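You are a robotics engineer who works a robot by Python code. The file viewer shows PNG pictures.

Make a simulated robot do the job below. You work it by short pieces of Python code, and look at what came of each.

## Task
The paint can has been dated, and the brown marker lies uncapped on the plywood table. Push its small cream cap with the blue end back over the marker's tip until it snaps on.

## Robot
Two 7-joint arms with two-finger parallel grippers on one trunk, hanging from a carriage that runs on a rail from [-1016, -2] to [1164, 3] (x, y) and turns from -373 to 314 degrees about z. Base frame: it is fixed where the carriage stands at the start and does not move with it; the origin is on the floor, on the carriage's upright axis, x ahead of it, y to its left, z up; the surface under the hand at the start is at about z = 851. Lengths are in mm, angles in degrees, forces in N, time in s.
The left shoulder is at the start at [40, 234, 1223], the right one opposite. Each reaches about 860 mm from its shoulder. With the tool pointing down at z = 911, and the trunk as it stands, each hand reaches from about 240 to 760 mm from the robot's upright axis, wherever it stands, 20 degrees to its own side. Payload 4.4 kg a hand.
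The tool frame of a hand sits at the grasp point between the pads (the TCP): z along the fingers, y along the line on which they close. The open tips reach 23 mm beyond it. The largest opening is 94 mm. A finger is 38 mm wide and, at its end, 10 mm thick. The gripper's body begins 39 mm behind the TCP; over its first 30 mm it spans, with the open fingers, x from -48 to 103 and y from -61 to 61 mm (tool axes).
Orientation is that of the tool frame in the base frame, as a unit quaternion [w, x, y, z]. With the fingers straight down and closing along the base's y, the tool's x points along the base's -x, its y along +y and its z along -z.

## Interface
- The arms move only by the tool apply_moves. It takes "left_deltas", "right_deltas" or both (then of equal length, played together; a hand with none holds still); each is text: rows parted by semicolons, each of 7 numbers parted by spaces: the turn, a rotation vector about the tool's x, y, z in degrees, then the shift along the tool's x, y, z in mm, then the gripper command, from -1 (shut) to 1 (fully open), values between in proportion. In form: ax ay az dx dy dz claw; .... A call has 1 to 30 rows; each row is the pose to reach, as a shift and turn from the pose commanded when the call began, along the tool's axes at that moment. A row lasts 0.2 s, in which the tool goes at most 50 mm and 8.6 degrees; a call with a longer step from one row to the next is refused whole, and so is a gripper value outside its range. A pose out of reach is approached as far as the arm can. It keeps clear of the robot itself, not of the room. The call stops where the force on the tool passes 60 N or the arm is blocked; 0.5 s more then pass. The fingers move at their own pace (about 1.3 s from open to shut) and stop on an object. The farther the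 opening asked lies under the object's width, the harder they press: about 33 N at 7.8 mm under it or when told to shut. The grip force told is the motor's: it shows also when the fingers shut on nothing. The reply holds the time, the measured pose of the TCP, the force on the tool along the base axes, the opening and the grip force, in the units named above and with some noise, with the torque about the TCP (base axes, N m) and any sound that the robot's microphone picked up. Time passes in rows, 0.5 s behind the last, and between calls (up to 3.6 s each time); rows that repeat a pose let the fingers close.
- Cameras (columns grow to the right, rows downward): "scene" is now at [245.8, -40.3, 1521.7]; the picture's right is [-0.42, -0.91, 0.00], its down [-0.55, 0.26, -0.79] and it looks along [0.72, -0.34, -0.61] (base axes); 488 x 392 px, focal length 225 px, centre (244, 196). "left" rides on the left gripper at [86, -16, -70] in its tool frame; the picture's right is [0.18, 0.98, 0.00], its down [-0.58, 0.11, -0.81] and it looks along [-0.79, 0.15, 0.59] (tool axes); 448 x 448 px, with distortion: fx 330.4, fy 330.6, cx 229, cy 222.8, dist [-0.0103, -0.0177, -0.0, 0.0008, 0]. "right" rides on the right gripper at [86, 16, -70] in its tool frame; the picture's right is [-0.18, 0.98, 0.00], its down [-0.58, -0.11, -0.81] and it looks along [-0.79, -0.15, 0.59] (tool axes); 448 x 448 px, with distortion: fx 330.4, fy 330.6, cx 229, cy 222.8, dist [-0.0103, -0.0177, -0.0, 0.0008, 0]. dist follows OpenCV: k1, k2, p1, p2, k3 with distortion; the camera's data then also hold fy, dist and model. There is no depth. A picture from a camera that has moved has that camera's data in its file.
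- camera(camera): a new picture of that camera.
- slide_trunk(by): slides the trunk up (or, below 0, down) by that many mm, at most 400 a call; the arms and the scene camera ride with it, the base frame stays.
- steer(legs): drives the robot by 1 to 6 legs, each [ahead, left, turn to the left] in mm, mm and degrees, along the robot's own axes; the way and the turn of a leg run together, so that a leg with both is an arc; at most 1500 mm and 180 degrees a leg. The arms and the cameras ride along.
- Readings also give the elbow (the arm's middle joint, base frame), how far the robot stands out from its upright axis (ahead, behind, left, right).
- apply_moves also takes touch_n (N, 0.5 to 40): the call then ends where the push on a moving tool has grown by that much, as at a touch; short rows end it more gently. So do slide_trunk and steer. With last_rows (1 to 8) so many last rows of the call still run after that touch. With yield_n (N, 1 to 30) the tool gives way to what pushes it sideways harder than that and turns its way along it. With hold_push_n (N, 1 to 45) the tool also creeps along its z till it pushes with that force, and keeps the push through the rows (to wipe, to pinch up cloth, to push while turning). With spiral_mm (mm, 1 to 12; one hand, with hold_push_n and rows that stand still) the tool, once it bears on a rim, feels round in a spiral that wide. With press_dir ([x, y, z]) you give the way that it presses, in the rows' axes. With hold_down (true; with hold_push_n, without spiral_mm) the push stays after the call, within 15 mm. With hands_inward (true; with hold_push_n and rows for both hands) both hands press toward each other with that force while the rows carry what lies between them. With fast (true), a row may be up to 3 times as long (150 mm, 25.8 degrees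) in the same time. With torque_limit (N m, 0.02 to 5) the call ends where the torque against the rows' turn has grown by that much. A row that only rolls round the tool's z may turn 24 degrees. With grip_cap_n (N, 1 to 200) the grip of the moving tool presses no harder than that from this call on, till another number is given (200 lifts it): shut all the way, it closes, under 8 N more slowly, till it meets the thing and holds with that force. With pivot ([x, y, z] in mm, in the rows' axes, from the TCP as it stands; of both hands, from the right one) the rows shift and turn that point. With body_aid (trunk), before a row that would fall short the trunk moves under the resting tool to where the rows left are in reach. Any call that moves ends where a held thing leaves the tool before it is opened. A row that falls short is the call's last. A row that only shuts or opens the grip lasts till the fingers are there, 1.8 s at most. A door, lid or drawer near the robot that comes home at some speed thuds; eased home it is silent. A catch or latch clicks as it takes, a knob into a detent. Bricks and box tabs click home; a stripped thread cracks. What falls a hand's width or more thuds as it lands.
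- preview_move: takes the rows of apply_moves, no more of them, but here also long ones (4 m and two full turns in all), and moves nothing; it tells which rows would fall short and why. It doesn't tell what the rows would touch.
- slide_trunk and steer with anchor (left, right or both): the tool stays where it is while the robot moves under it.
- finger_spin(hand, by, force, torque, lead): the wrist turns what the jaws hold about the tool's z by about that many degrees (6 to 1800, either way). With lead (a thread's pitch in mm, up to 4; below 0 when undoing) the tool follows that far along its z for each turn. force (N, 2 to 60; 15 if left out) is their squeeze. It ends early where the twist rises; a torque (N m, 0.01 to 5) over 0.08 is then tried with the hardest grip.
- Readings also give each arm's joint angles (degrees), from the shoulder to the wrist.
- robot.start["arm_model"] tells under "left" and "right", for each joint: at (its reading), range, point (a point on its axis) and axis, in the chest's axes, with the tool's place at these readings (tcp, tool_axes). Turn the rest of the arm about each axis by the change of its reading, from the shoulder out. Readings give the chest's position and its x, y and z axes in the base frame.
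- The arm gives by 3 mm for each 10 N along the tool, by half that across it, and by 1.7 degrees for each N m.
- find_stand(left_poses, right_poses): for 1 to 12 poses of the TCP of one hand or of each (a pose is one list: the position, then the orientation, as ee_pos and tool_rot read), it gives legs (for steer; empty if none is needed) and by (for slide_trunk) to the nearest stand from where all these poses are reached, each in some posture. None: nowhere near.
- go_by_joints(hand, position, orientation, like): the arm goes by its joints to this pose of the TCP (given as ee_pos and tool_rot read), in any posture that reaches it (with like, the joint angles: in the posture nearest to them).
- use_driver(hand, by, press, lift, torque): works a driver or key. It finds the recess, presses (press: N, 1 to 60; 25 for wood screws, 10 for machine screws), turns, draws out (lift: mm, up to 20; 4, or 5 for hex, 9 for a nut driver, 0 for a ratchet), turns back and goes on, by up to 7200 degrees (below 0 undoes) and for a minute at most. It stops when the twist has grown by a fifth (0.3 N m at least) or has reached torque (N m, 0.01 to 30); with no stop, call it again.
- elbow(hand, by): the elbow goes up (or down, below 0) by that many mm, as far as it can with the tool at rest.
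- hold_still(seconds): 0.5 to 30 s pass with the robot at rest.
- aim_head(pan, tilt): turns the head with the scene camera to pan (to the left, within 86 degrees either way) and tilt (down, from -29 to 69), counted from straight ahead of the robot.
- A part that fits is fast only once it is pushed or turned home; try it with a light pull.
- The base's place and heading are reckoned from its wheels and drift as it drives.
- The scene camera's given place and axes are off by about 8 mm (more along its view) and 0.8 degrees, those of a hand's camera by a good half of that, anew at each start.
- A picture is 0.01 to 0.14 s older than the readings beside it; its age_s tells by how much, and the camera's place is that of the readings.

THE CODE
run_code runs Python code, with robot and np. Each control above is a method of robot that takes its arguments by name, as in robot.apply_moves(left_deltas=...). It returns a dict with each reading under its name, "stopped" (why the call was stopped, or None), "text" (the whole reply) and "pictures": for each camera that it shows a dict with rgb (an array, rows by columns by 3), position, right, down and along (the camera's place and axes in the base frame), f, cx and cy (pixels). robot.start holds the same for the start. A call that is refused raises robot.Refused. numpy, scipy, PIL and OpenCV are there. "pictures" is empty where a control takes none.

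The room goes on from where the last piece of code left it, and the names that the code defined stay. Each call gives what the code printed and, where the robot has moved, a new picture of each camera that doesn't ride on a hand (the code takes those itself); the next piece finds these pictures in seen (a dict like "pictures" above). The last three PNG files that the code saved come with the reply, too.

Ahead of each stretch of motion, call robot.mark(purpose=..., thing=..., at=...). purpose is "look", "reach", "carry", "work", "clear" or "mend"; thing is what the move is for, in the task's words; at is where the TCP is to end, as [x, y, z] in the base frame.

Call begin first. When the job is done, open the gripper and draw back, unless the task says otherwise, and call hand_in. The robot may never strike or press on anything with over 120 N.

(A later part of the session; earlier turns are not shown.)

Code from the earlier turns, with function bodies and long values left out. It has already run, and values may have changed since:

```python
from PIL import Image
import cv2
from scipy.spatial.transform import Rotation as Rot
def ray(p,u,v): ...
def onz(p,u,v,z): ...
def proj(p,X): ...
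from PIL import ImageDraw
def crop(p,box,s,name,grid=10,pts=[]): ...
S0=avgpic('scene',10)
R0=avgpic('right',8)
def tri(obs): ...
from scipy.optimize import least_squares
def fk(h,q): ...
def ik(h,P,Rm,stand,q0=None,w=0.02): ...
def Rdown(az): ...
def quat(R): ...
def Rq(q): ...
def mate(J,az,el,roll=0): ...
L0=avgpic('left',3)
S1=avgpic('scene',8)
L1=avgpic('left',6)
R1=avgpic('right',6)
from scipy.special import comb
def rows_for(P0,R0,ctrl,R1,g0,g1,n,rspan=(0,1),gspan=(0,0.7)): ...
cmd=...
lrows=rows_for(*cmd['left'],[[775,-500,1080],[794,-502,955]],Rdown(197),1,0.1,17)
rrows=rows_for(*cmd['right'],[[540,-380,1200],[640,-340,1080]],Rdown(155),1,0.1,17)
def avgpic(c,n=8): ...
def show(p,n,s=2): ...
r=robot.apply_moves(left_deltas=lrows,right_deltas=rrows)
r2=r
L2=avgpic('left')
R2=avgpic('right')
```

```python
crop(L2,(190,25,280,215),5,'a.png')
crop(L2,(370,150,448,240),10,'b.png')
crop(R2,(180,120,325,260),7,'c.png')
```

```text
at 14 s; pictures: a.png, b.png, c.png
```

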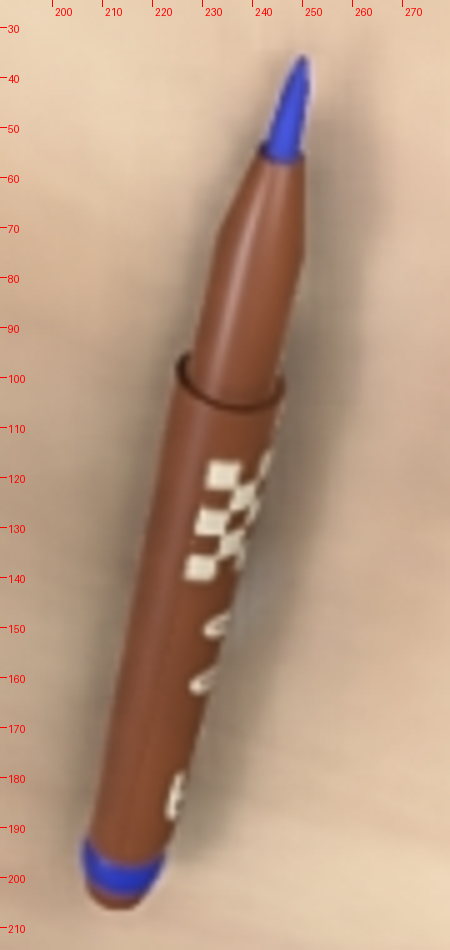

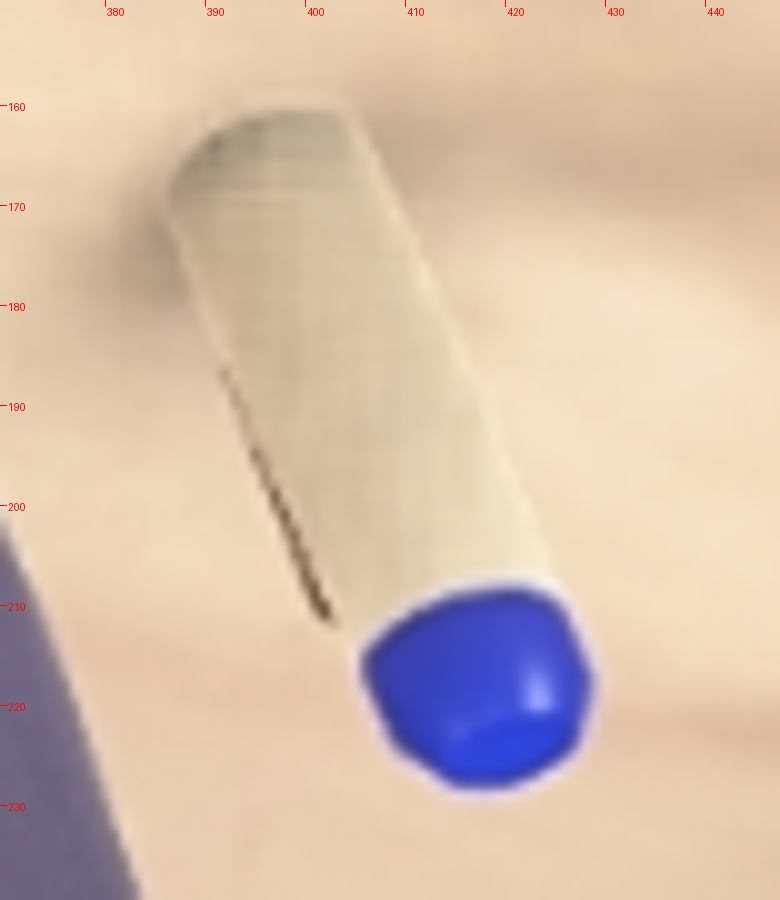

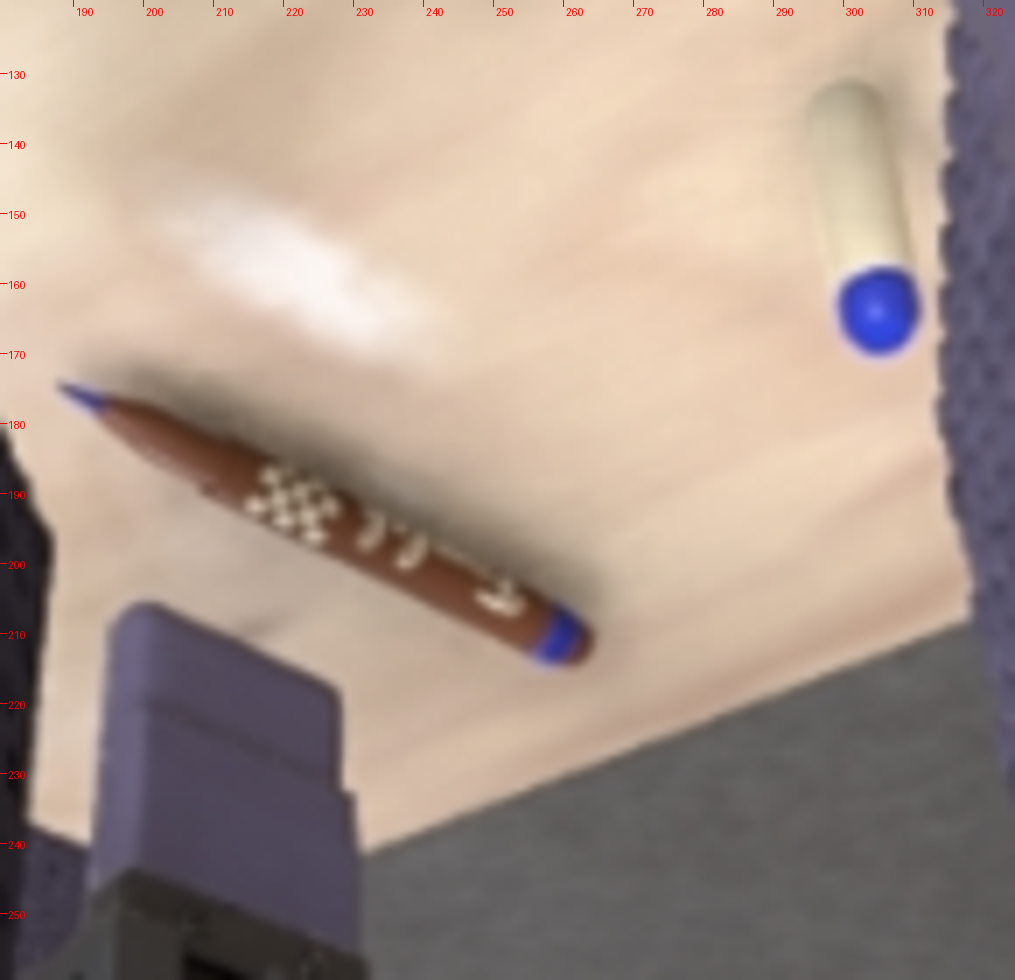

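```python
def enh(p,box,s,name):
    x0,y0,x1,y1=box;a=p['rgb'].astype(np.float32)/255
    lab=cv2.cvtColor(a,cv2.COLOR_RGB2Lab)[y0:y1,x0:x1];outs=[]
    for k in range(3):
        c=lab[...,k];lo,hi=np.percentile(c,[8,92]);outs.append(np.clip((c-lo)/(hi-lo),0,1)*255)
    im=Image.fromarray(np.hstack(outs).astype(np.uint8));im.resize((im.width*s,im.height*s),Image.BICUBIC).save(name)
enh(L2,(375,150,440,240),6,'a.png')
def T(r,h): return np.array(r[h+'_ee_pos']),Rq(r[h+'_tool_rot'])
def fingerpts(r,h):
    P,R=T(r,h);w=r[h+'_width']/2
    return [P+R@np.array([x,y,23.]) for x in (19,-19) for y in (-w,w)]
crop(L2,(100,100,380,290),4,'b.png',pts=[proj(L2,X) for X in fingerpts(r2,'left')],grid=20)
crop(R2,(100,85,380,275),4,'c.png',pts=[proj(R2,X) for X in fingerpts(r2,'right')+fingerpts(r2,'left')],grid=20)
print('tip',tri([(L2,250.5,35.5),(R2,187.3,174.2)]))
print('shoulder',tri([(L2,235.6,99.5),(R2,210.5,186)]))
print('tail',tri([(L2,213,202),(R2,263,212.5)]))
print('captop',tri([(L2,419.5,224.5),(R2,305.3,166)]))
print('capbase',tri([(L2,396,166.5),(R2,300.3,135.5)]))
print(onz(L2,250.5,35.5,857),onz(L2,235.6,99.5,857),onz(L2,213,202,857),onz(L2,396,166.5,851),np.linalg.norm(onz(L2,224.8,98,857)-onz(L2,246.5,101.5,857)))
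print(onz(R2,187.3,174.2,857),onz(R2,210.5,186,857),onz(R2,263,212.5,857),onz(R2,300.3,135.5,851))
```

```text
tip (array([ 776.91, -498.21,  864.34]), [np.float64(0.44550390803157974), np.float64(0.4455039080315929)])
shoulder (array([ 809.96, -488.15,  864.2 ]), [np.float64(0.5414174971920229), np.float64(0.5414174971922674)])
tail (array([ 895.2 , -461.4 ,  864.32]), [np.float64(0.7581916963918364), np.float64(0.7581916963916908)])
captop (array([ 807.16, -361.82,  907.3 ]), [np.float64(0.3771189691605181), np.float64(0.37711896916078164)])
capbase (array([ 807.58, -361.47,  858.14]), [np.float64(0.814207811520934), np.float64(0.8142078115209039)])
[ 779.16 -496.46  857.  ] [ 813.46 -486.01  857.  ] [ 902.09 -458.1   857.  ] [ 810.49 -354.49  851.  ] 12.682171250824645
[ 782.71 -503.6   857.  ] [ 816.67 -493.28  857.  ] [ 904.65 -466.17  857.  ] [ 814.41 -363.26  851.  ]
at 14 s; pictures: a.png, b.png, c.png
```

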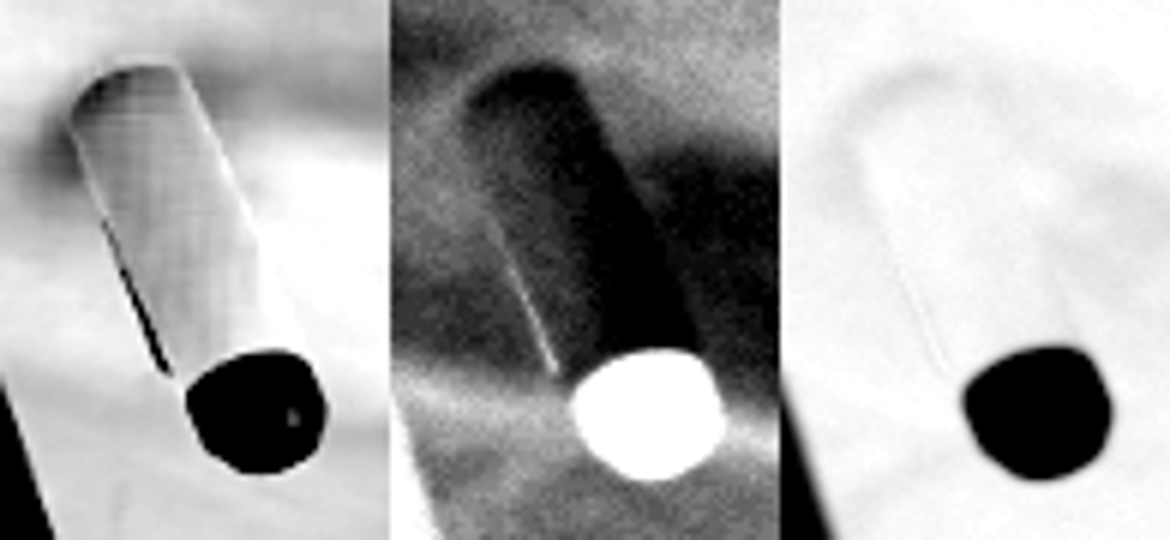

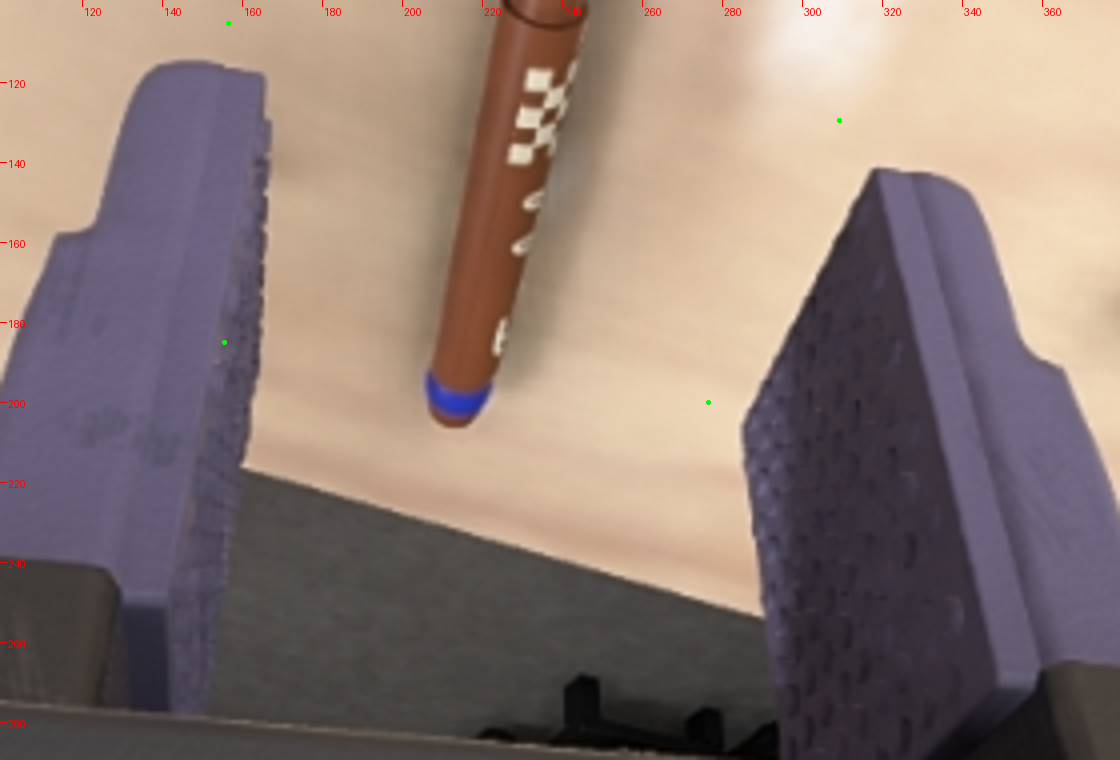

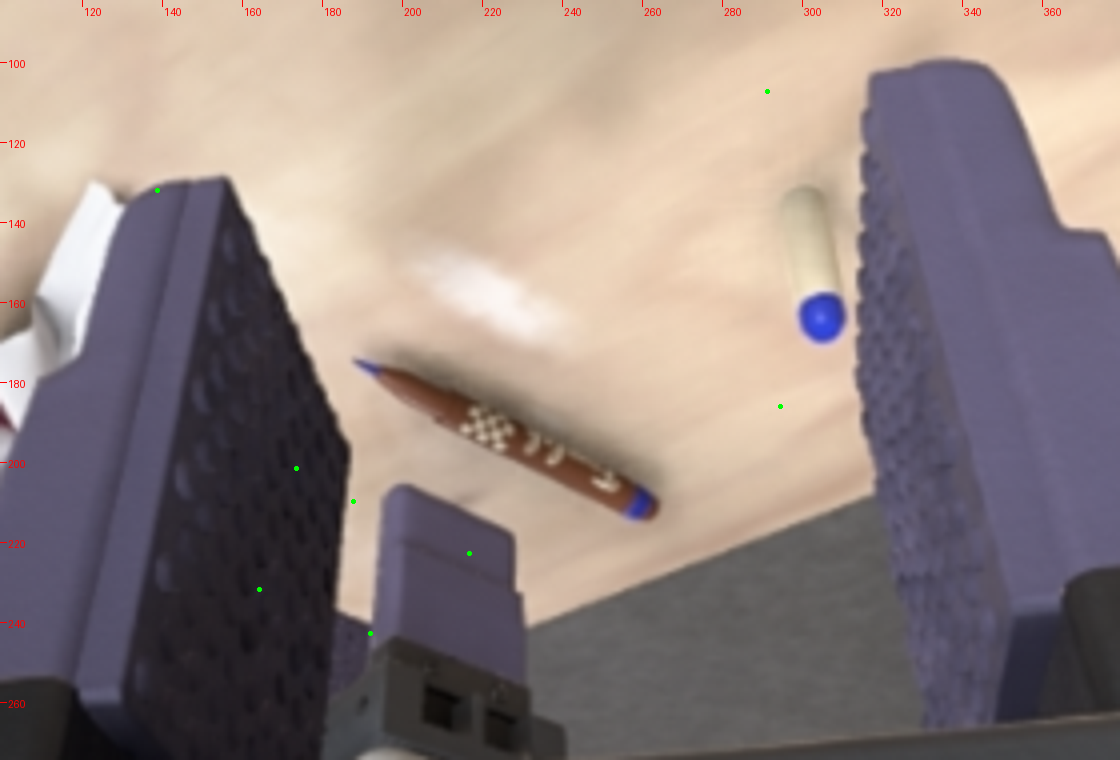

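```python
def corr(p,d):
    A=np.c_[p['right'],p['down'],p['along']];u,s,vt=np.linalg.svd(A);A=u@vt
    q=dict(p);q['position']=np.array(p['position'])+A@d[:3];B=A@Rot.from_rotvec(d[3:6],degrees=True).as_matrix()
    q['right'],q['down'],q['along']=B.T;return q
def intool(p,r,h):
    P,R=T(r,h);q=dict(p);q['position']=R.T@(p['position']-P)
    for k in('right','down','along'):q[k]=R.T@p[k]
    return q
for p,rr,h in((L2,r2,'left'),(R2,r2,'right'),(L0,robot.start,'left'),(R0,robot.start,'right')):
    q=intool(p,rr,h);print(h,q['position'],*[np.round(q[k],4).tolist() for k in('right','down','along')])
def tiles(items,name,hw=12,s=10,cols=5):
    rowsn=(len(items)+cols-1)//cols;W=(2*hw+1)*s;out=Image.new('RGB',(W*cols,W*rowsn))
    for i,(p,u,v) in enumerate(items):
        x0,y0=int(round(u))-hw,int(round(v))-hw
        im=Image.fromarray(p['rgb']).crop((x0,y0,x0+2*hw+1,y0+2*hw+1)).resize((W,W),Image.BICUBIC);d=ImageDraw.Draw(im)
        X,Y=(u-x0+.5)*s,(v-y0+.5)*s;d.ellipse([X-2,Y-2,X+2,Y+2],fill=(0,255,0));d.text((2,2),'%d: %.1f %.1f'%(i,u,v),fill=(255,0,0))
        out.paste(im,((i%cols)*W,(i//cols)*W))
    out.save(name)
# (pic,hand,width,sx,sy,kind,u,v)
FO=[(L2,'left',51.7,1,-1,0,165.5,117.8),(L2,'left',51.7,1,1,0,318.3,141.5),(L2,'left',51.7,-1,1,0,285,205.8),(L2,'left',51.7,1,-1,1,140.8,248.3),(L2,'left',51.7,1,1,1,348.8,270.8),
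(R2,'right',52.2,1,-1,0,156.5,128.5),(R2,'right',52.2,-1,-1,0,187,196.5),(R2,'right',52.2,1,1,0,317,102.8),(R2,'right',52.2,1,-1,1,129.5,257),(R2,'right',52.2,1,1,1,352.5,235.8),
(L1,'left',93.9,1,-1,0,99.5,107.5),(L0,'left',93.9,-1,-1,0,111,185.5),(L1,'left',93.9,1,1,0,372.5,150.5),(L1,'left',93.9,-1,1,0,329.5,212),
(R0,'right',93.8,1,-1,0,100,138),(R0,'right',93.8,-1,-1,0,141,203),(R0,'right',93.8,1,1,0,387,92),(R0,'right',93.8,-1,1,0,369,174.5)]
tiles([(o[0],o[6],o[7]) for o in FO],'a.png')
```

```text
left [ 84.94 -14.56 -69.92] [0.1834, 0.9831, -0.0002] [-0.5829, 0.1086, -0.8053] [-0.7916, 0.1477, 0.5931]
right [ 85.43  17.96 -69.79] [-0.1853, 0.9828, -0.0024] [-0.5807, -0.1114, -0.8065] [-0.7927, -0.148, 0.5912]
left [ 84.1 -15.6 -70.8] [0.1841, 0.9829, 0.0001] [-0.5817, 0.1091, -0.806] [-0.7922, 0.1483, 0.5919]
right [ 85.74  16.16 -69.46] [-0.1847, 0.9828, -0.0019] [-0.5794, -0.1104, -0.8075] [-0.7939, -0.1481, 0.5898]
at 14 s; pictures: a.png
```

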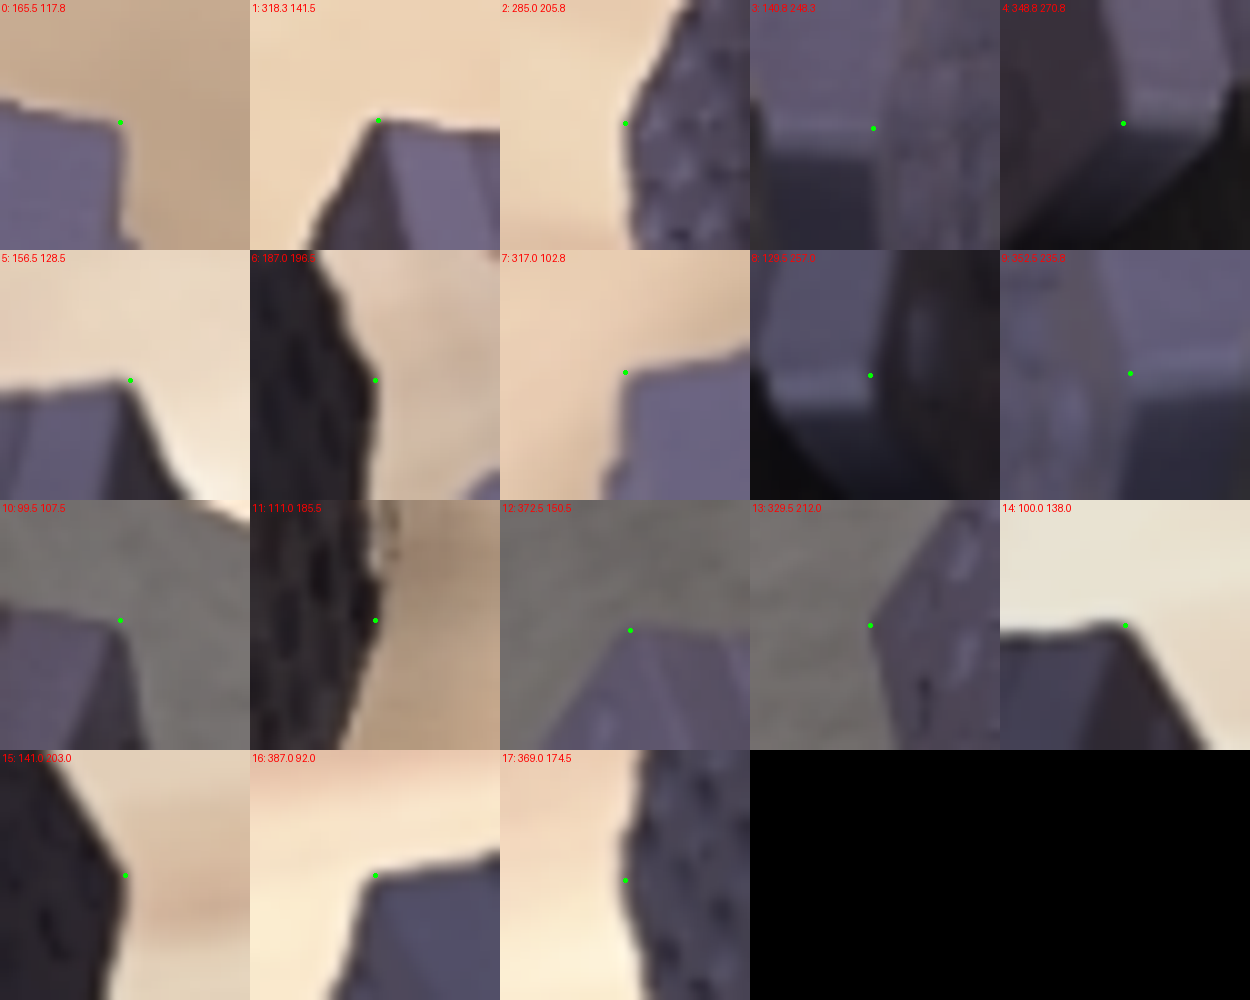

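```python
def nomcam(h):
    s=1 if h=='left' else -1
    rt=np.array([0.1837*s,0.983,0]);rt/=np.linalg.norm(rt);al=np.array([-0.7923,0.1481*s,0.5919]);al-=rt*(al@rt);al/=np.linalg.norm(al)
    q={k:L2[k] for k in('f','fy','cx','cy','dist')};q.update(position=np.array([85.6,-16*s,-70.]),right=rt,along=al,down=np.cross(al,rt));return q
NC={h:nomcam(h) for h in('left','right')}
def toolpose(p,h):
    n=NC[h];A=np.c_[p['right'],p['down'],p['along']];u,s,vt=np.linalg.svd(A);A=u@vt
    R=A@np.c_[n['right'],n['down'],n['along']].T;return p['position']-R@n['position'],R
print(toolpose(L2,'left'),toolpose(R2,'right'),toolpose(L0,'left')[0],toolpose(L1,'left')[0],toolpose(R1,'right')[0])
WO=[('tip',L2,'left',250.5,35.5),('tip',R2,'right',187.3,174.2),('sh',L2,'left',235.6,99.5),('sh',R2,'right',210.5,186),('tail',L2,'left',213,202),('tail',R2,'right',263,212.5),
('ctop',L2,'left',419.5,224.5),('ctop',R2,'right',305.3,166),('cbase',L2,'left',396,166.5),('cbase',R2,'right',300.3,135.5)]
H={'tip':6.1,'sh':6.1,'tail':6.1,'cbase':0}
def bundle(FO,WO,zs=3,verbose=True):
    names=sorted(set(o[0] for o in WO));X0=[tri([(o[1],o[3],o[4]) for o in WO if o[0]==n])[0] for n in names]
    x0=np.r_[np.zeros(12),17,23,0.5,19,-20,851,0,0,np.ravel(X0)]
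    def f(x):
        D={'left':x[:6],'right':x[6:12]};hw,zt,e,hw2,zu,zt0,ou,ov=x[12:20];X=dict(zip(names,x[20:].reshape(-1,3)));res=[]
        for p,h,w,sx,sy,k,u,v in FO:
            Q=[sx*(hw2 if k else hw),sy*(w/2+e),zu if k else zt]
            res+=list((proj(corr(NC[h],D[h]),Q)-[u+ou,v+ov])/([1,2.] if sx<0 else [.7,.7]))
        for n,p,h,u,v in WO: res+=list((proj(corr(p,D[h]),X[n])-[u+ou,v+ov])/.7)
        for h in D: res+=list(D[h][:3]/3.5)+list(D[h][3:]/.35)
        res+=[(zt-22.7)/.7,(e-.5)/1,(hw2-18.7)/1,(zt0-851)/zs,(ou-.25)/.3,(ov-.25)/.3]+[(X[n][2]-zt0-H[n])/.3 for n in H if n in X]
        res+=list((X['ctop']-X['cbase'])[:2]/.2)
        return np.array(res)
    s=least_squares(f,x0);x=s.x;sd=np.sqrt(np.diag(np.linalg.inv(s.jac.T@s.jac)))
    if verbose:
        print('L',x[:6],'R',x[6:12],'geo',x[12:20],'cost',s.cost,len(s.fun));print('sd',sd[:20])
        for i,n in enumerate(names):print(n,x[20+3*i:23+3*i],sd[20+3*i:23+3*i])
        print(s.fun[:2*len(FO)+2*len(WO)].round(1))
    return {'left':x[:6],'right':x[6:12]},dict(zip(names,x[20:].reshape(-1,3))),x[12:20]
D,X,G=bundle(FO,WO,10);D,X,G=bundle(FO,WO,1)
```

```text
(array([ 794.43, -500.39,  955.7 ]), array([[-0.96, -0.29,  0.  ],
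       [-0.29,  0.96,  0.  ],
       [-0.  ,  0.  , -1.  ]])) (array([ 641.94, -338.41, 1080.75]), array([[-0.91,  0.42, -0.  ],
       [ 0.42,  0.91, -0.  ],
       [-0.  , -0.  , -1.  ]])) [ 518.29  -31.47 1104.1 ] [ 763.41 -491.22 1264.75] [ 401.39 -441.5  1250.76]
L [-1.73 -2.32 -1.6   0.01 -0.08 -0.26] R [-4.62  1.49  2.61  0.21 -0.2  -0.08] geo [ 18.27  22.69   0.64  18.34 -27.91 859.27   0.27   0.21] cost 9.438819700652191 80
sd [0.38 0.75 0.9  0.26 0.18 0.11 0.27 0.65 0.87 0.15 0.14 0.11 0.23 0.67
 0.25 0.35 0.72 1.35 0.29 0.3 ]
cbase [ 804.35 -367.22  859.19] [0.74 0.77 1.33]
ctop [ 804.36 -367.22  907.74] [0.73 0.76 1.14]
sh [ 806.84 -492.16  865.39] [0.8  0.51 1.37]
tail [ 890.8  -465.56  865.4 ] [1.29 0.71 1.38]
tip [ 774.39 -502.13  865.4 ] [0.66 0.45 1.37]
[ 0.6 -0.2 -0.3  0.3 -0.1  0.2  0.   1.3 -0.5 -1.4 -0.1 -0.1  0.   0.6
  0.5  0.1 -0.5  0.5  0.5 -0.6 -0.1 -0.1 -0.5 -0.6  0.7  0.   0.4 -0.1
  0.3 -0.6  0.2  0.2 -0.9  0.4 -0.   0.4 -0.1 -0.2  0.5 -0.  -0.1 -0.1
  0.2 -0.2 -0.2  0.1  0.1 -0.7  0.3 -0.5  0.4  0.6 -0.   1.  -1.  -0.5]
L [-1.47 -2.6  -0.04  0.45 -0.21 -0.28] R [-5.11  1.06  4.11  0.59  0.08 -0.12] geo [ 18.25  23.97   0.42  18.22 -26.55 853.9    0.31   0.09] cost 21.405337872100908 80
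sd [0.37 0.75 0.83 0.24 0.18 0.11 0.25 0.65 0.81 0.13 0.13 0.11 0.23 0.62
 0.24 0.35 0.67 0.81 0.29 0.3 ]
cbase [ 805.49 -365.59  854.02] [0.71 0.7  0.83]
ctop [ 805.5  -365.63  903.98] [0.7  0.7  0.86]
sh [ 808.59 -491.38  860.05] [0.73 0.49 0.86]
tail [ 893.45 -464.66  860.03] [1.18 0.69 0.86]
tip [ 775.6  -501.43  860.07] [0.62 0.43 0.86]
[ 1.  -0.1 -0.5  0.4 -0.1  0.6 -0.4  1.  -0.6 -1.1  0.1 -0.3 -0.2  0.9
 -0.   0.4 -0.1  0.6  1.2 -0.8  0.1 -0.1 -0.4 -0.3  1.1  0.3  0.7  0.4
 -0.3 -0.8 -0.4  0.5 -1.3  0.8 -0.5  0.7 -0.2 -0.2  0.6 -0.5 -0.2 -0.2
  0.5 -0.3 -0.1 -0.1  0.2 -0.2  0.3 -0.6  1.1  0.7 -0.7  0.1 -0.7 -1.1]
at 14 s; pictures: none, as the robot has not moved
```

```python
grip={'left':0.1,'right':0.1}
def go(n,left=None,right=None,prev=False,hold=0,**kw):
    a={}
    for h,s in(('left',left),('right',right)):
        if s is None: continue
        t=rows_for(*cmd[h],s['ctrl'],s.get('R',cmd[h][1]),grip[h],s.get('g',grip[h]),n,s.get('rspan',(0,1)),s.get('gspan',(0,.7)))
        a[h+'_deltas']=t+(';'+t.split(';')[-1])*hold
    if prev: return robot.preview_move(**a)
    r=robot.apply_moves(**a,**kw)
    for h,s in(('left',left),('right',right)):
        if s is None: continue
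        grip[h]=s.get('g',grip[h])
        cmd[h]=list(T(r,h)) if r['stopped'] else [np.array(s['ctrl'][-1],float),s.get('R',cmd[h][1])]
    return r
def brief(r):
    print('stopped:',r['stopped'])
    print('\n'.join(l for l in r['text'].split('\n') if not l.startswith(('trunk','robot x','stands','chest axes','head'))))
gw=lambda w:w/47-1
robot.mark(purpose='reach',thing='brown marker',at=[841,-482,884])
r3=go(6,left=dict(ctrl=[[838,-483.5,940],[841.2,-482.2,908]],R=Rdown(197.4),g=gw(38)));brief(r3)
L3=avgpic('left');R3=avgpic('right');show(L3,'left');show(R3,'right')
print(toolpose(L3,'left')[0],toolpose(R3,'right')[0])
crop(L3,(150,0,330,240),4,'a.png',pts=[proj(corr(L3,D['left']),X[n]) for n in X])
```

```text
stopped: None
time_s: 15.9
left_ee_pos: [841.9, -482.6, 908.0]
left_tool_rot: [0.001, -0.149, 0.989, 0.001]
left_force: [-0.2, 0.3, 0.7]
left_wrist_torque: [0.0, -0.02, 0.04]
left_width: 38.8
left_grasp_force: 0.1
left_joint angles: [51.8, 12.8, -79.2, 67.7, 54.8, -77.6, 141.3]
left_elbow: [999.0, -210.7, 1159.1]
right_ee_pos: [640.8, -340.2, 1081.1]
right_tool_rot: [0.0, 0.216, 0.976, -0.002]
right_force: [0.7, 0.2, 0.2]
right_wrist_torque: [0.03, 0.01, -0.02]
right_width: 52.2
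right_grasp_force: 0.1
right_joint angles: [57.3, 33.6, -82.8, 130.3, -118.3, 98.5, -131.3]
right_elbow: [331.8, -444.7, 1212.2]
left joints allow a turn about the tool's z of: [320.0, -60.0]
chest position: [608.0, 1.0, 1383.9]
[ 842.06 -481.85  908.68] [ 641.83 -338.46 1080.97]
at 16 s; pictures: scene, left.png, right.png, a.png
```

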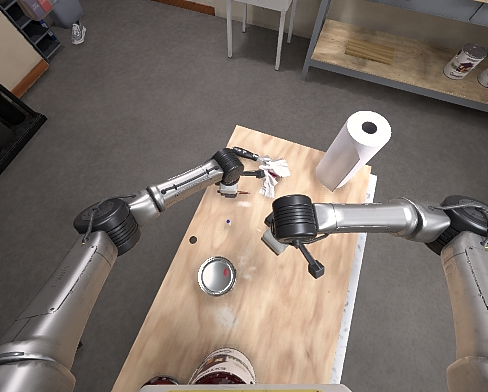

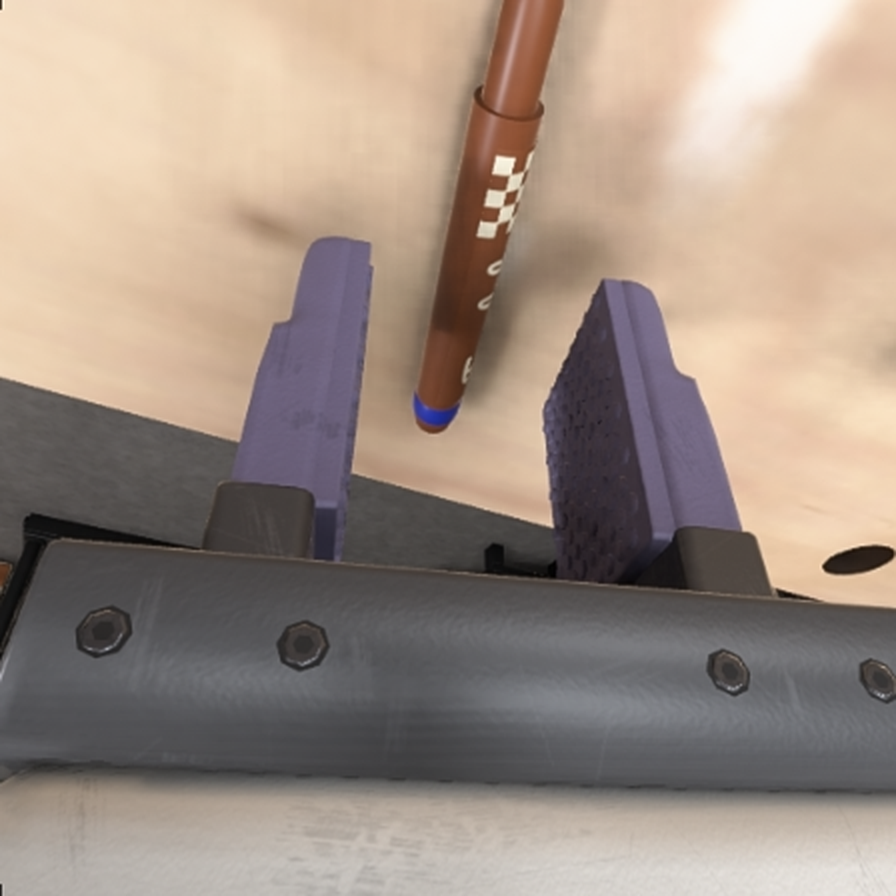

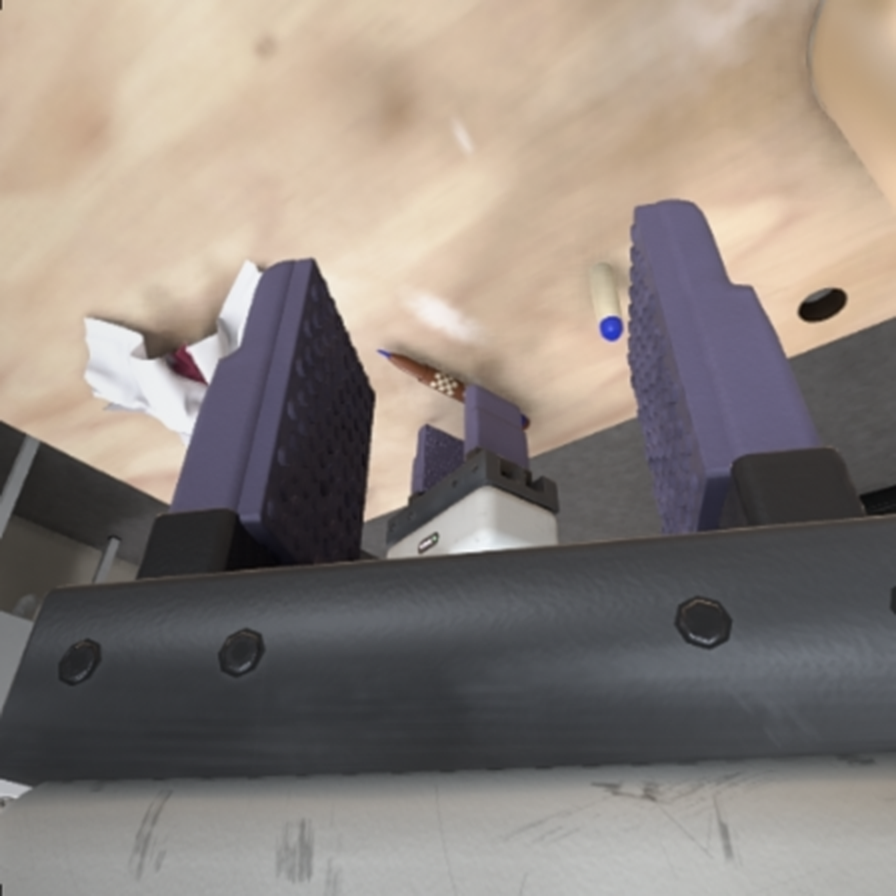

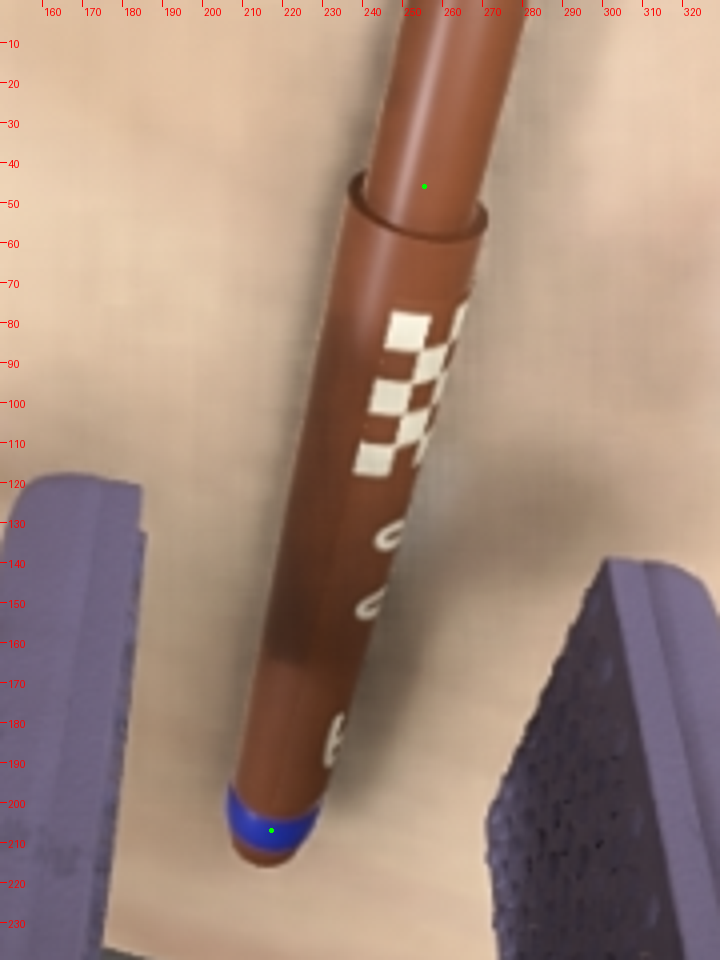

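```python
def subpix(p,pts,w=2):
    g=cv2.cvtColor(p['rgb'],cv2.COLOR_RGB2GRAY);a=np.array(pts,np.float32).reshape(-1,1,2)
    return cv2.cornerSubPix(g,a,(w,w),(-1,-1),(3,50,.001)).reshape(-1,2)
c3=subpix(L3,[(255,86.5),(253,94.8),(250.7,103),(248.7,111)],3);c2=subpix(L2,[(236.6,121.8),(235.5,126.6),(234.3,131.3),(233.2,136)],2)
print(c3,c2)
WO+=[('sh',L3,'left',253.8,50.0),('tail',L3,'left',215.8,210)]
for i in (0,3):WO+=[('c%d'%i,L3,'left',*c3[i]),('c%d'%i,L2,'left',*c2[i])]
WO+=[('hole',L3,'left',429,279.2),('hole',R2,'right',410.5,152.2)]
FO+=[(L3,'left',38.8,1,-1,0,185,121),(L3,'left',38.8,1,1,0,301.3,138.8)]
tiles([(o[1],o[3],o[4]) for o in WO],'a.png',hw=20,s=6)
D,X,G=bundle(FO,WO,10)
P,R=toolpose(L3,'left')
for n in X:print(n,R.T@(X[n]-P))
q=corr(L3,D['left']);print('dia',np.linalg.norm(onz(q,236.3,46,X['sh'][2])-onz(q,271.3,54,X['sh'][2])))
```

```text
[[254.7   87.18]
 [252.61  95.5 ]
 [250.41 103.24]
 [248.58 111.2 ]] [[236.51 122.11]
 [235.52 127.04]
 [233.79 131.6 ]
 [232.97 136.25]]
L [-1.28 -2.86 -2.15 -0.27 -0.3  -0.28] R [-4.79  1.26  2.17  0.1  -0.12 -0.05] geo [ 18.4   22.68   0.74  18.57 -27.99 859.29   0.24   0.25] cost 14.8912790668428 100
sd [0.3  0.69 0.8  0.2  0.14 0.11 0.26 0.63 0.77 0.14 0.13 0.11 0.22 0.67
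 0.2  0.33 0.72 1.22 0.29 0.3 ]
c0 [ 819.52 -485.15  866.02] [2.28 1.52 4.22]
c3 [ 829.5  -481.97  865.99] [3.43 2.13 5.51]
cbase [ 804.97 -367.08  859.24] [0.65 0.74 1.21]
ctop [ 804.95 -367.08  907.89] [0.64 0.73 1.06]
hole [ 900.73 -273.26  859.72] [1.04 1.15 1.3 ]
sh [ 807.99 -492.34  865.36] [0.59 0.39 1.25]
tail [ 892.55 -465.72  865.44] [1.11 0.58 1.25]
tip [ 774.63 -502.21  865.43] [0.6  0.43 1.25]
[ 0.5 -0.1  0.   0.1  0.1  0.1 -0.5  1.4 -1.  -1.3 -0.3  0.  -0.   0.7
  0.6  0.2 -0.6  0.4  0.8 -0.8  0.2  0.2  0.  -0.6  1.1 -0.2  0.6 -0.2
  0.2 -0.5  0.3  0.3 -1.1  0.6 -0.3  0.5  0.6 -0.3 -0.6  0.1 -0.1 -0.
  0.2 -0.4 -1.2  1.3  0.4 -0.1 -0.8  0.7  0.4 -0.4  0.  -0.4  0.4  0.6
  0.2  0.8 -1.  -0.6  0.7 -0.8  0.4 -0.6  0.3  0.2 -0.5 -0.3  0.1  0.1
 -0.2 -0.1  0.  -0.1  0.1  0.2]
c0 [22.68  3.34 42.58]
c3 [12.21  3.45 42.65]
cbase [  2.03 120.47  49.77]
ctop [  1.85 120.6    1.12]
hole [-117.03  182.1    49.93]
sh [35.82 -0.17 43.18]
tail [-52.84   0.51  43.45]
tip [70.6   0.18 42.97]
dia 12.225961013101488
at 16 s; pictures: a.png
```

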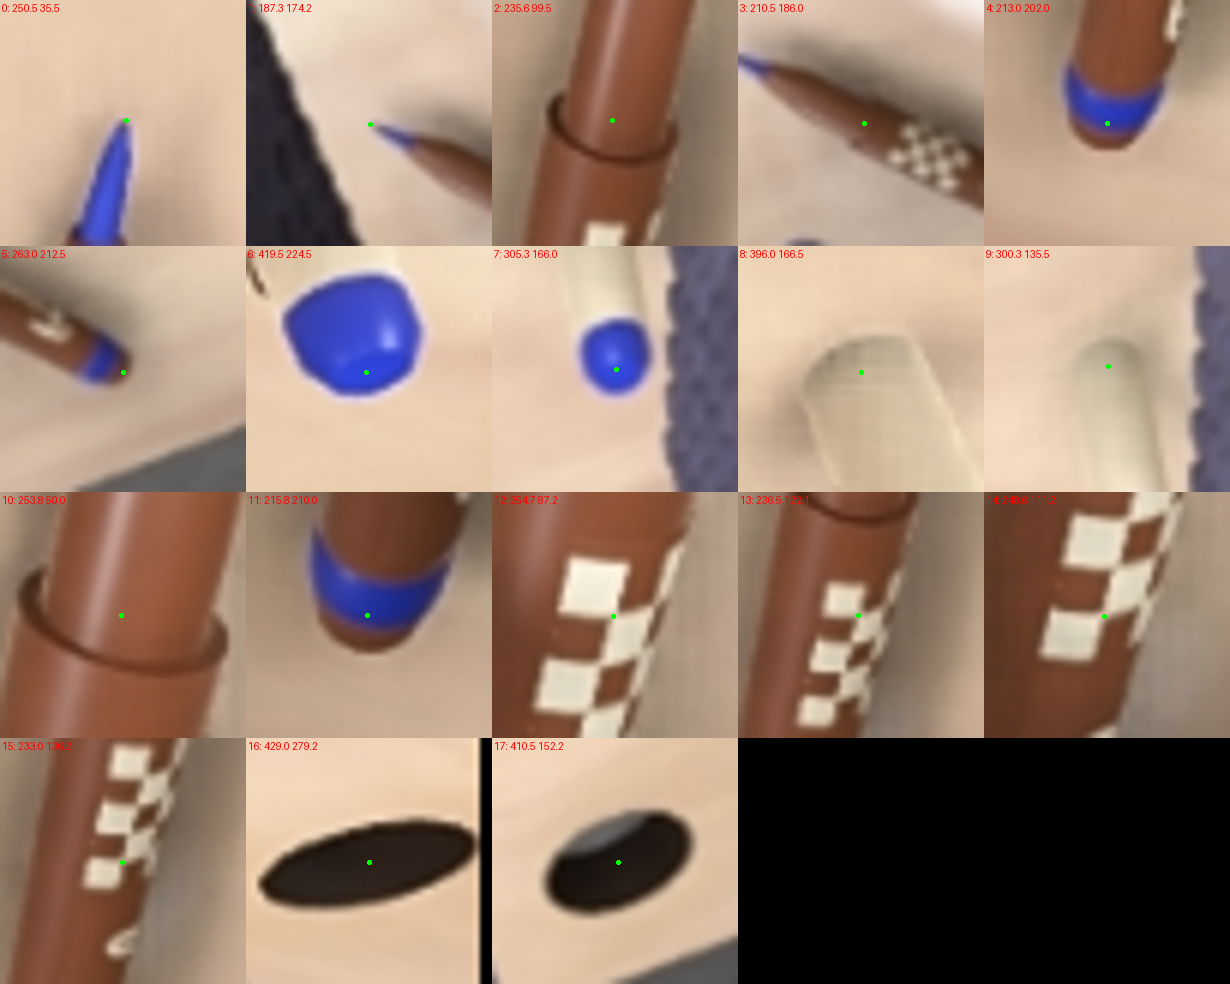

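```python
robot.mark(purpose='reach',thing='brown marker',at=[841,-482,883])
r4=go(5,left=dict(ctrl=[[841.2,-482.2,883]]),touch_n=3);brief(r4)
L4=avgpic('left');R4=avgpic('right')
print(toolpose(L4,'left')[0])
crop(L4,(130,0,350,260),4,'a.png',pts=[proj(corr(L4,D['left']),X[n]) for n in X])
crop(R4,(180,150,290,240),8,'b.png',pts=[proj(corr(R4,D['right']),Y) for Y in fingerpts(r4,'left')])
```

```text
stopped: None
time_s: 17.5
left_ee_pos: [841.4, -482.4, 883.9]
left_tool_rot: [0.001, -0.153, 0.988, 0.001]
left_force: [0.5, -0.4, 1.0]
left_wrist_torque: [-0.04, 0.01, 0.01]
left_width: 38.8
left_grasp_force: 0.1
left_joint angles: [50.9, 11.3, -80.6, 63.2, 54.8, -74.2, 140.3]
left_elbow: [988.6, -209.9, 1150.3]
right_ee_pos: [640.7, -340.1, 1081.1]
right_tool_rot: [0.0, 0.216, 0.976, -0.002]
right_force: [0.6, 0.1, -0.3]
right_wrist_torque: [-0.01, -0.02, 0.03]
right_width: 52.2
right_grasp_force: 0.1
right_joint angles: [57.3, 33.6, -82.8, 130.4, -118.2, 98.6, -131.3]
right_elbow: [334.6, -446.3, 1208.0]
left joints allow a turn about the tool's z of: [320.0, -60.0]
chest position: [608.0, 1.0, 1383.5]
[ 840.79 -480.99  884.71]
at 18 s; pictures: scene, a.png, b.png
```

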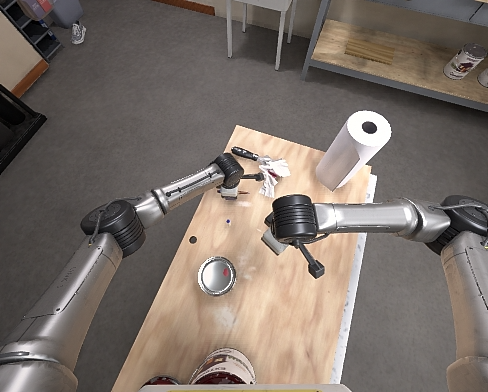

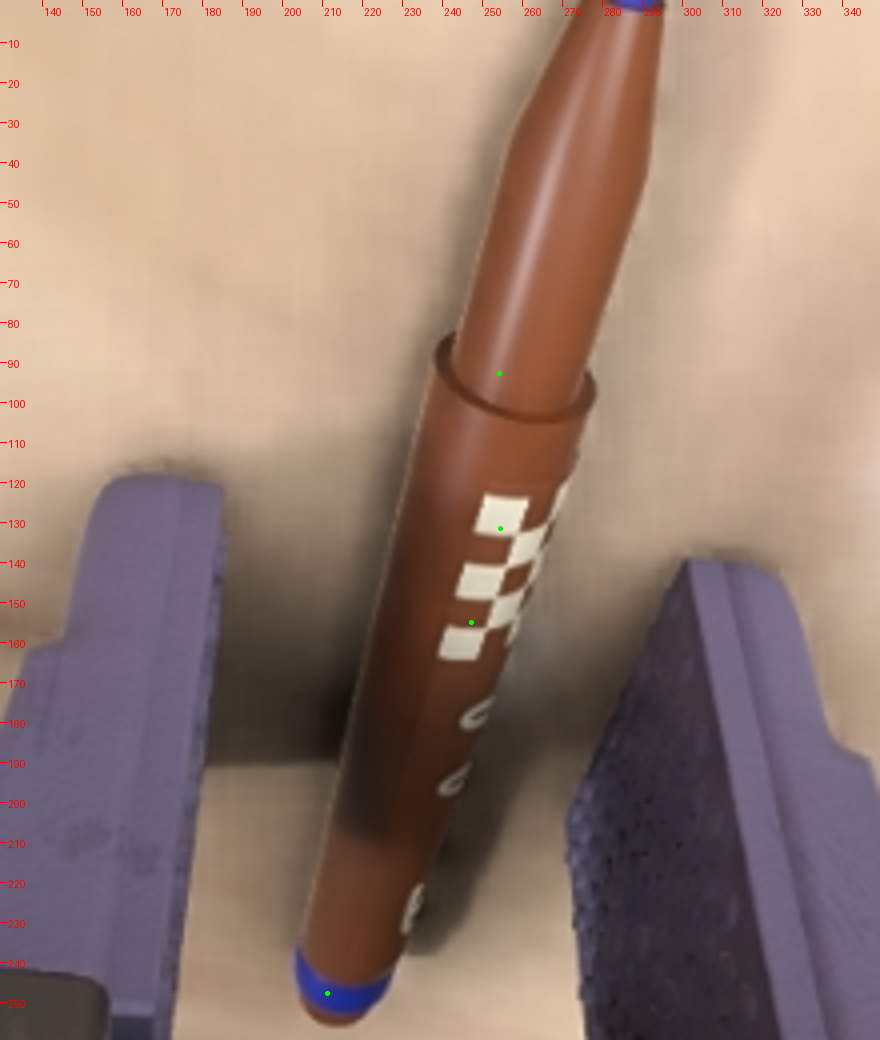

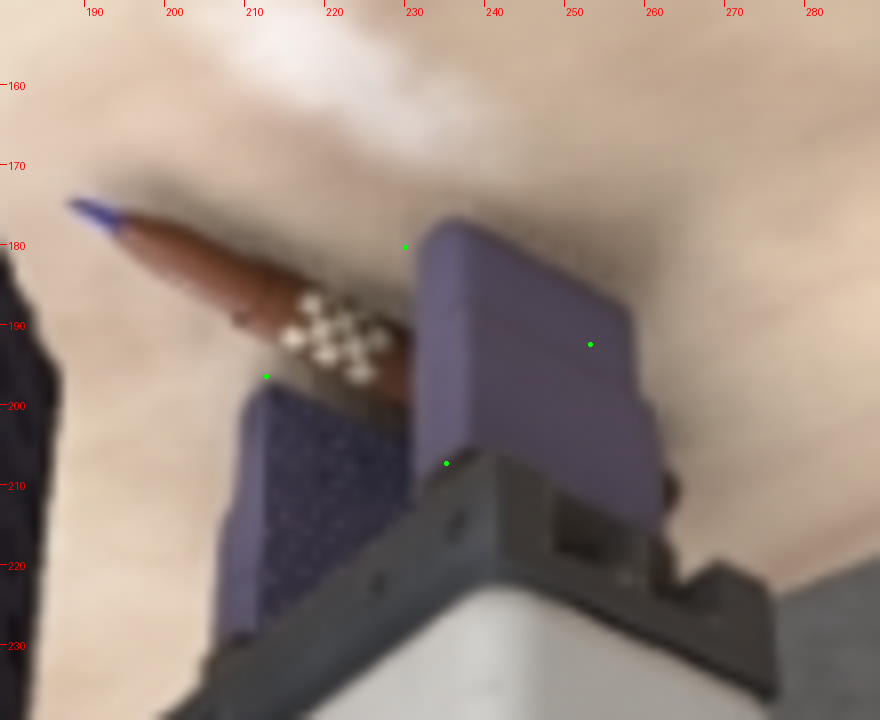

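```python
r5=go(5,left=dict(ctrl=[[841.2,-482.2,881.8]],g=-1,gspan=(0,.8)),hold=2);brief(r5)
L5=avgpic('left');R5=avgpic('right')
print(toolpose(L5,'left')[0])
crop(L5,(130,0,350,260),4,'a.png')
crop(R5,(180,150,290,240),8,'b.png')
```

```text
stopped: None
time_s: 20.1
left_ee_pos: [841.6, -482.7, 883.8]
left_tool_rot: [0.001, -0.153, 0.988, 0.001]
left_force: [0.2, 0.3, 3.1]
left_mean force: [-0.33, 0.48, 2.64]
left_wrist_torque: [0.05, 0.01, -0.03]
left_width: 10.9
left_grasp_force: 32.7
left_joint angles: [50.9, 11.3, -80.6, 63.1, 54.8, -74.2, 140.2]
left_elbow: [988.6, -209.9, 1150.3]
right_ee_pos: [640.9, -340.2, 1081.1]
right_tool_rot: [0.0, 0.216, 0.976, -0.002]
right_force: [0.3, -0.8, -0.2]
right_mean force: [0.19, -0.2, 0.41]
right_wrist_torque: [-0.01, 0.02, 0.01]
right_width: 52.2
right_grasp_force: 0.0
right_joint angles: [57.3, 33.6, -82.8, 130.4, -118.2, 98.6, -131.3]
right_elbow: [334.6, -446.3, 1208.0]
left joints allow a turn about the tool's z of: [320.0, -60.0]
chest position: [608.1, 0.9, 1383.5]
[ 841.   -481.2   884.52]
at 20 s; pictures: scene, a.png, b.png
```

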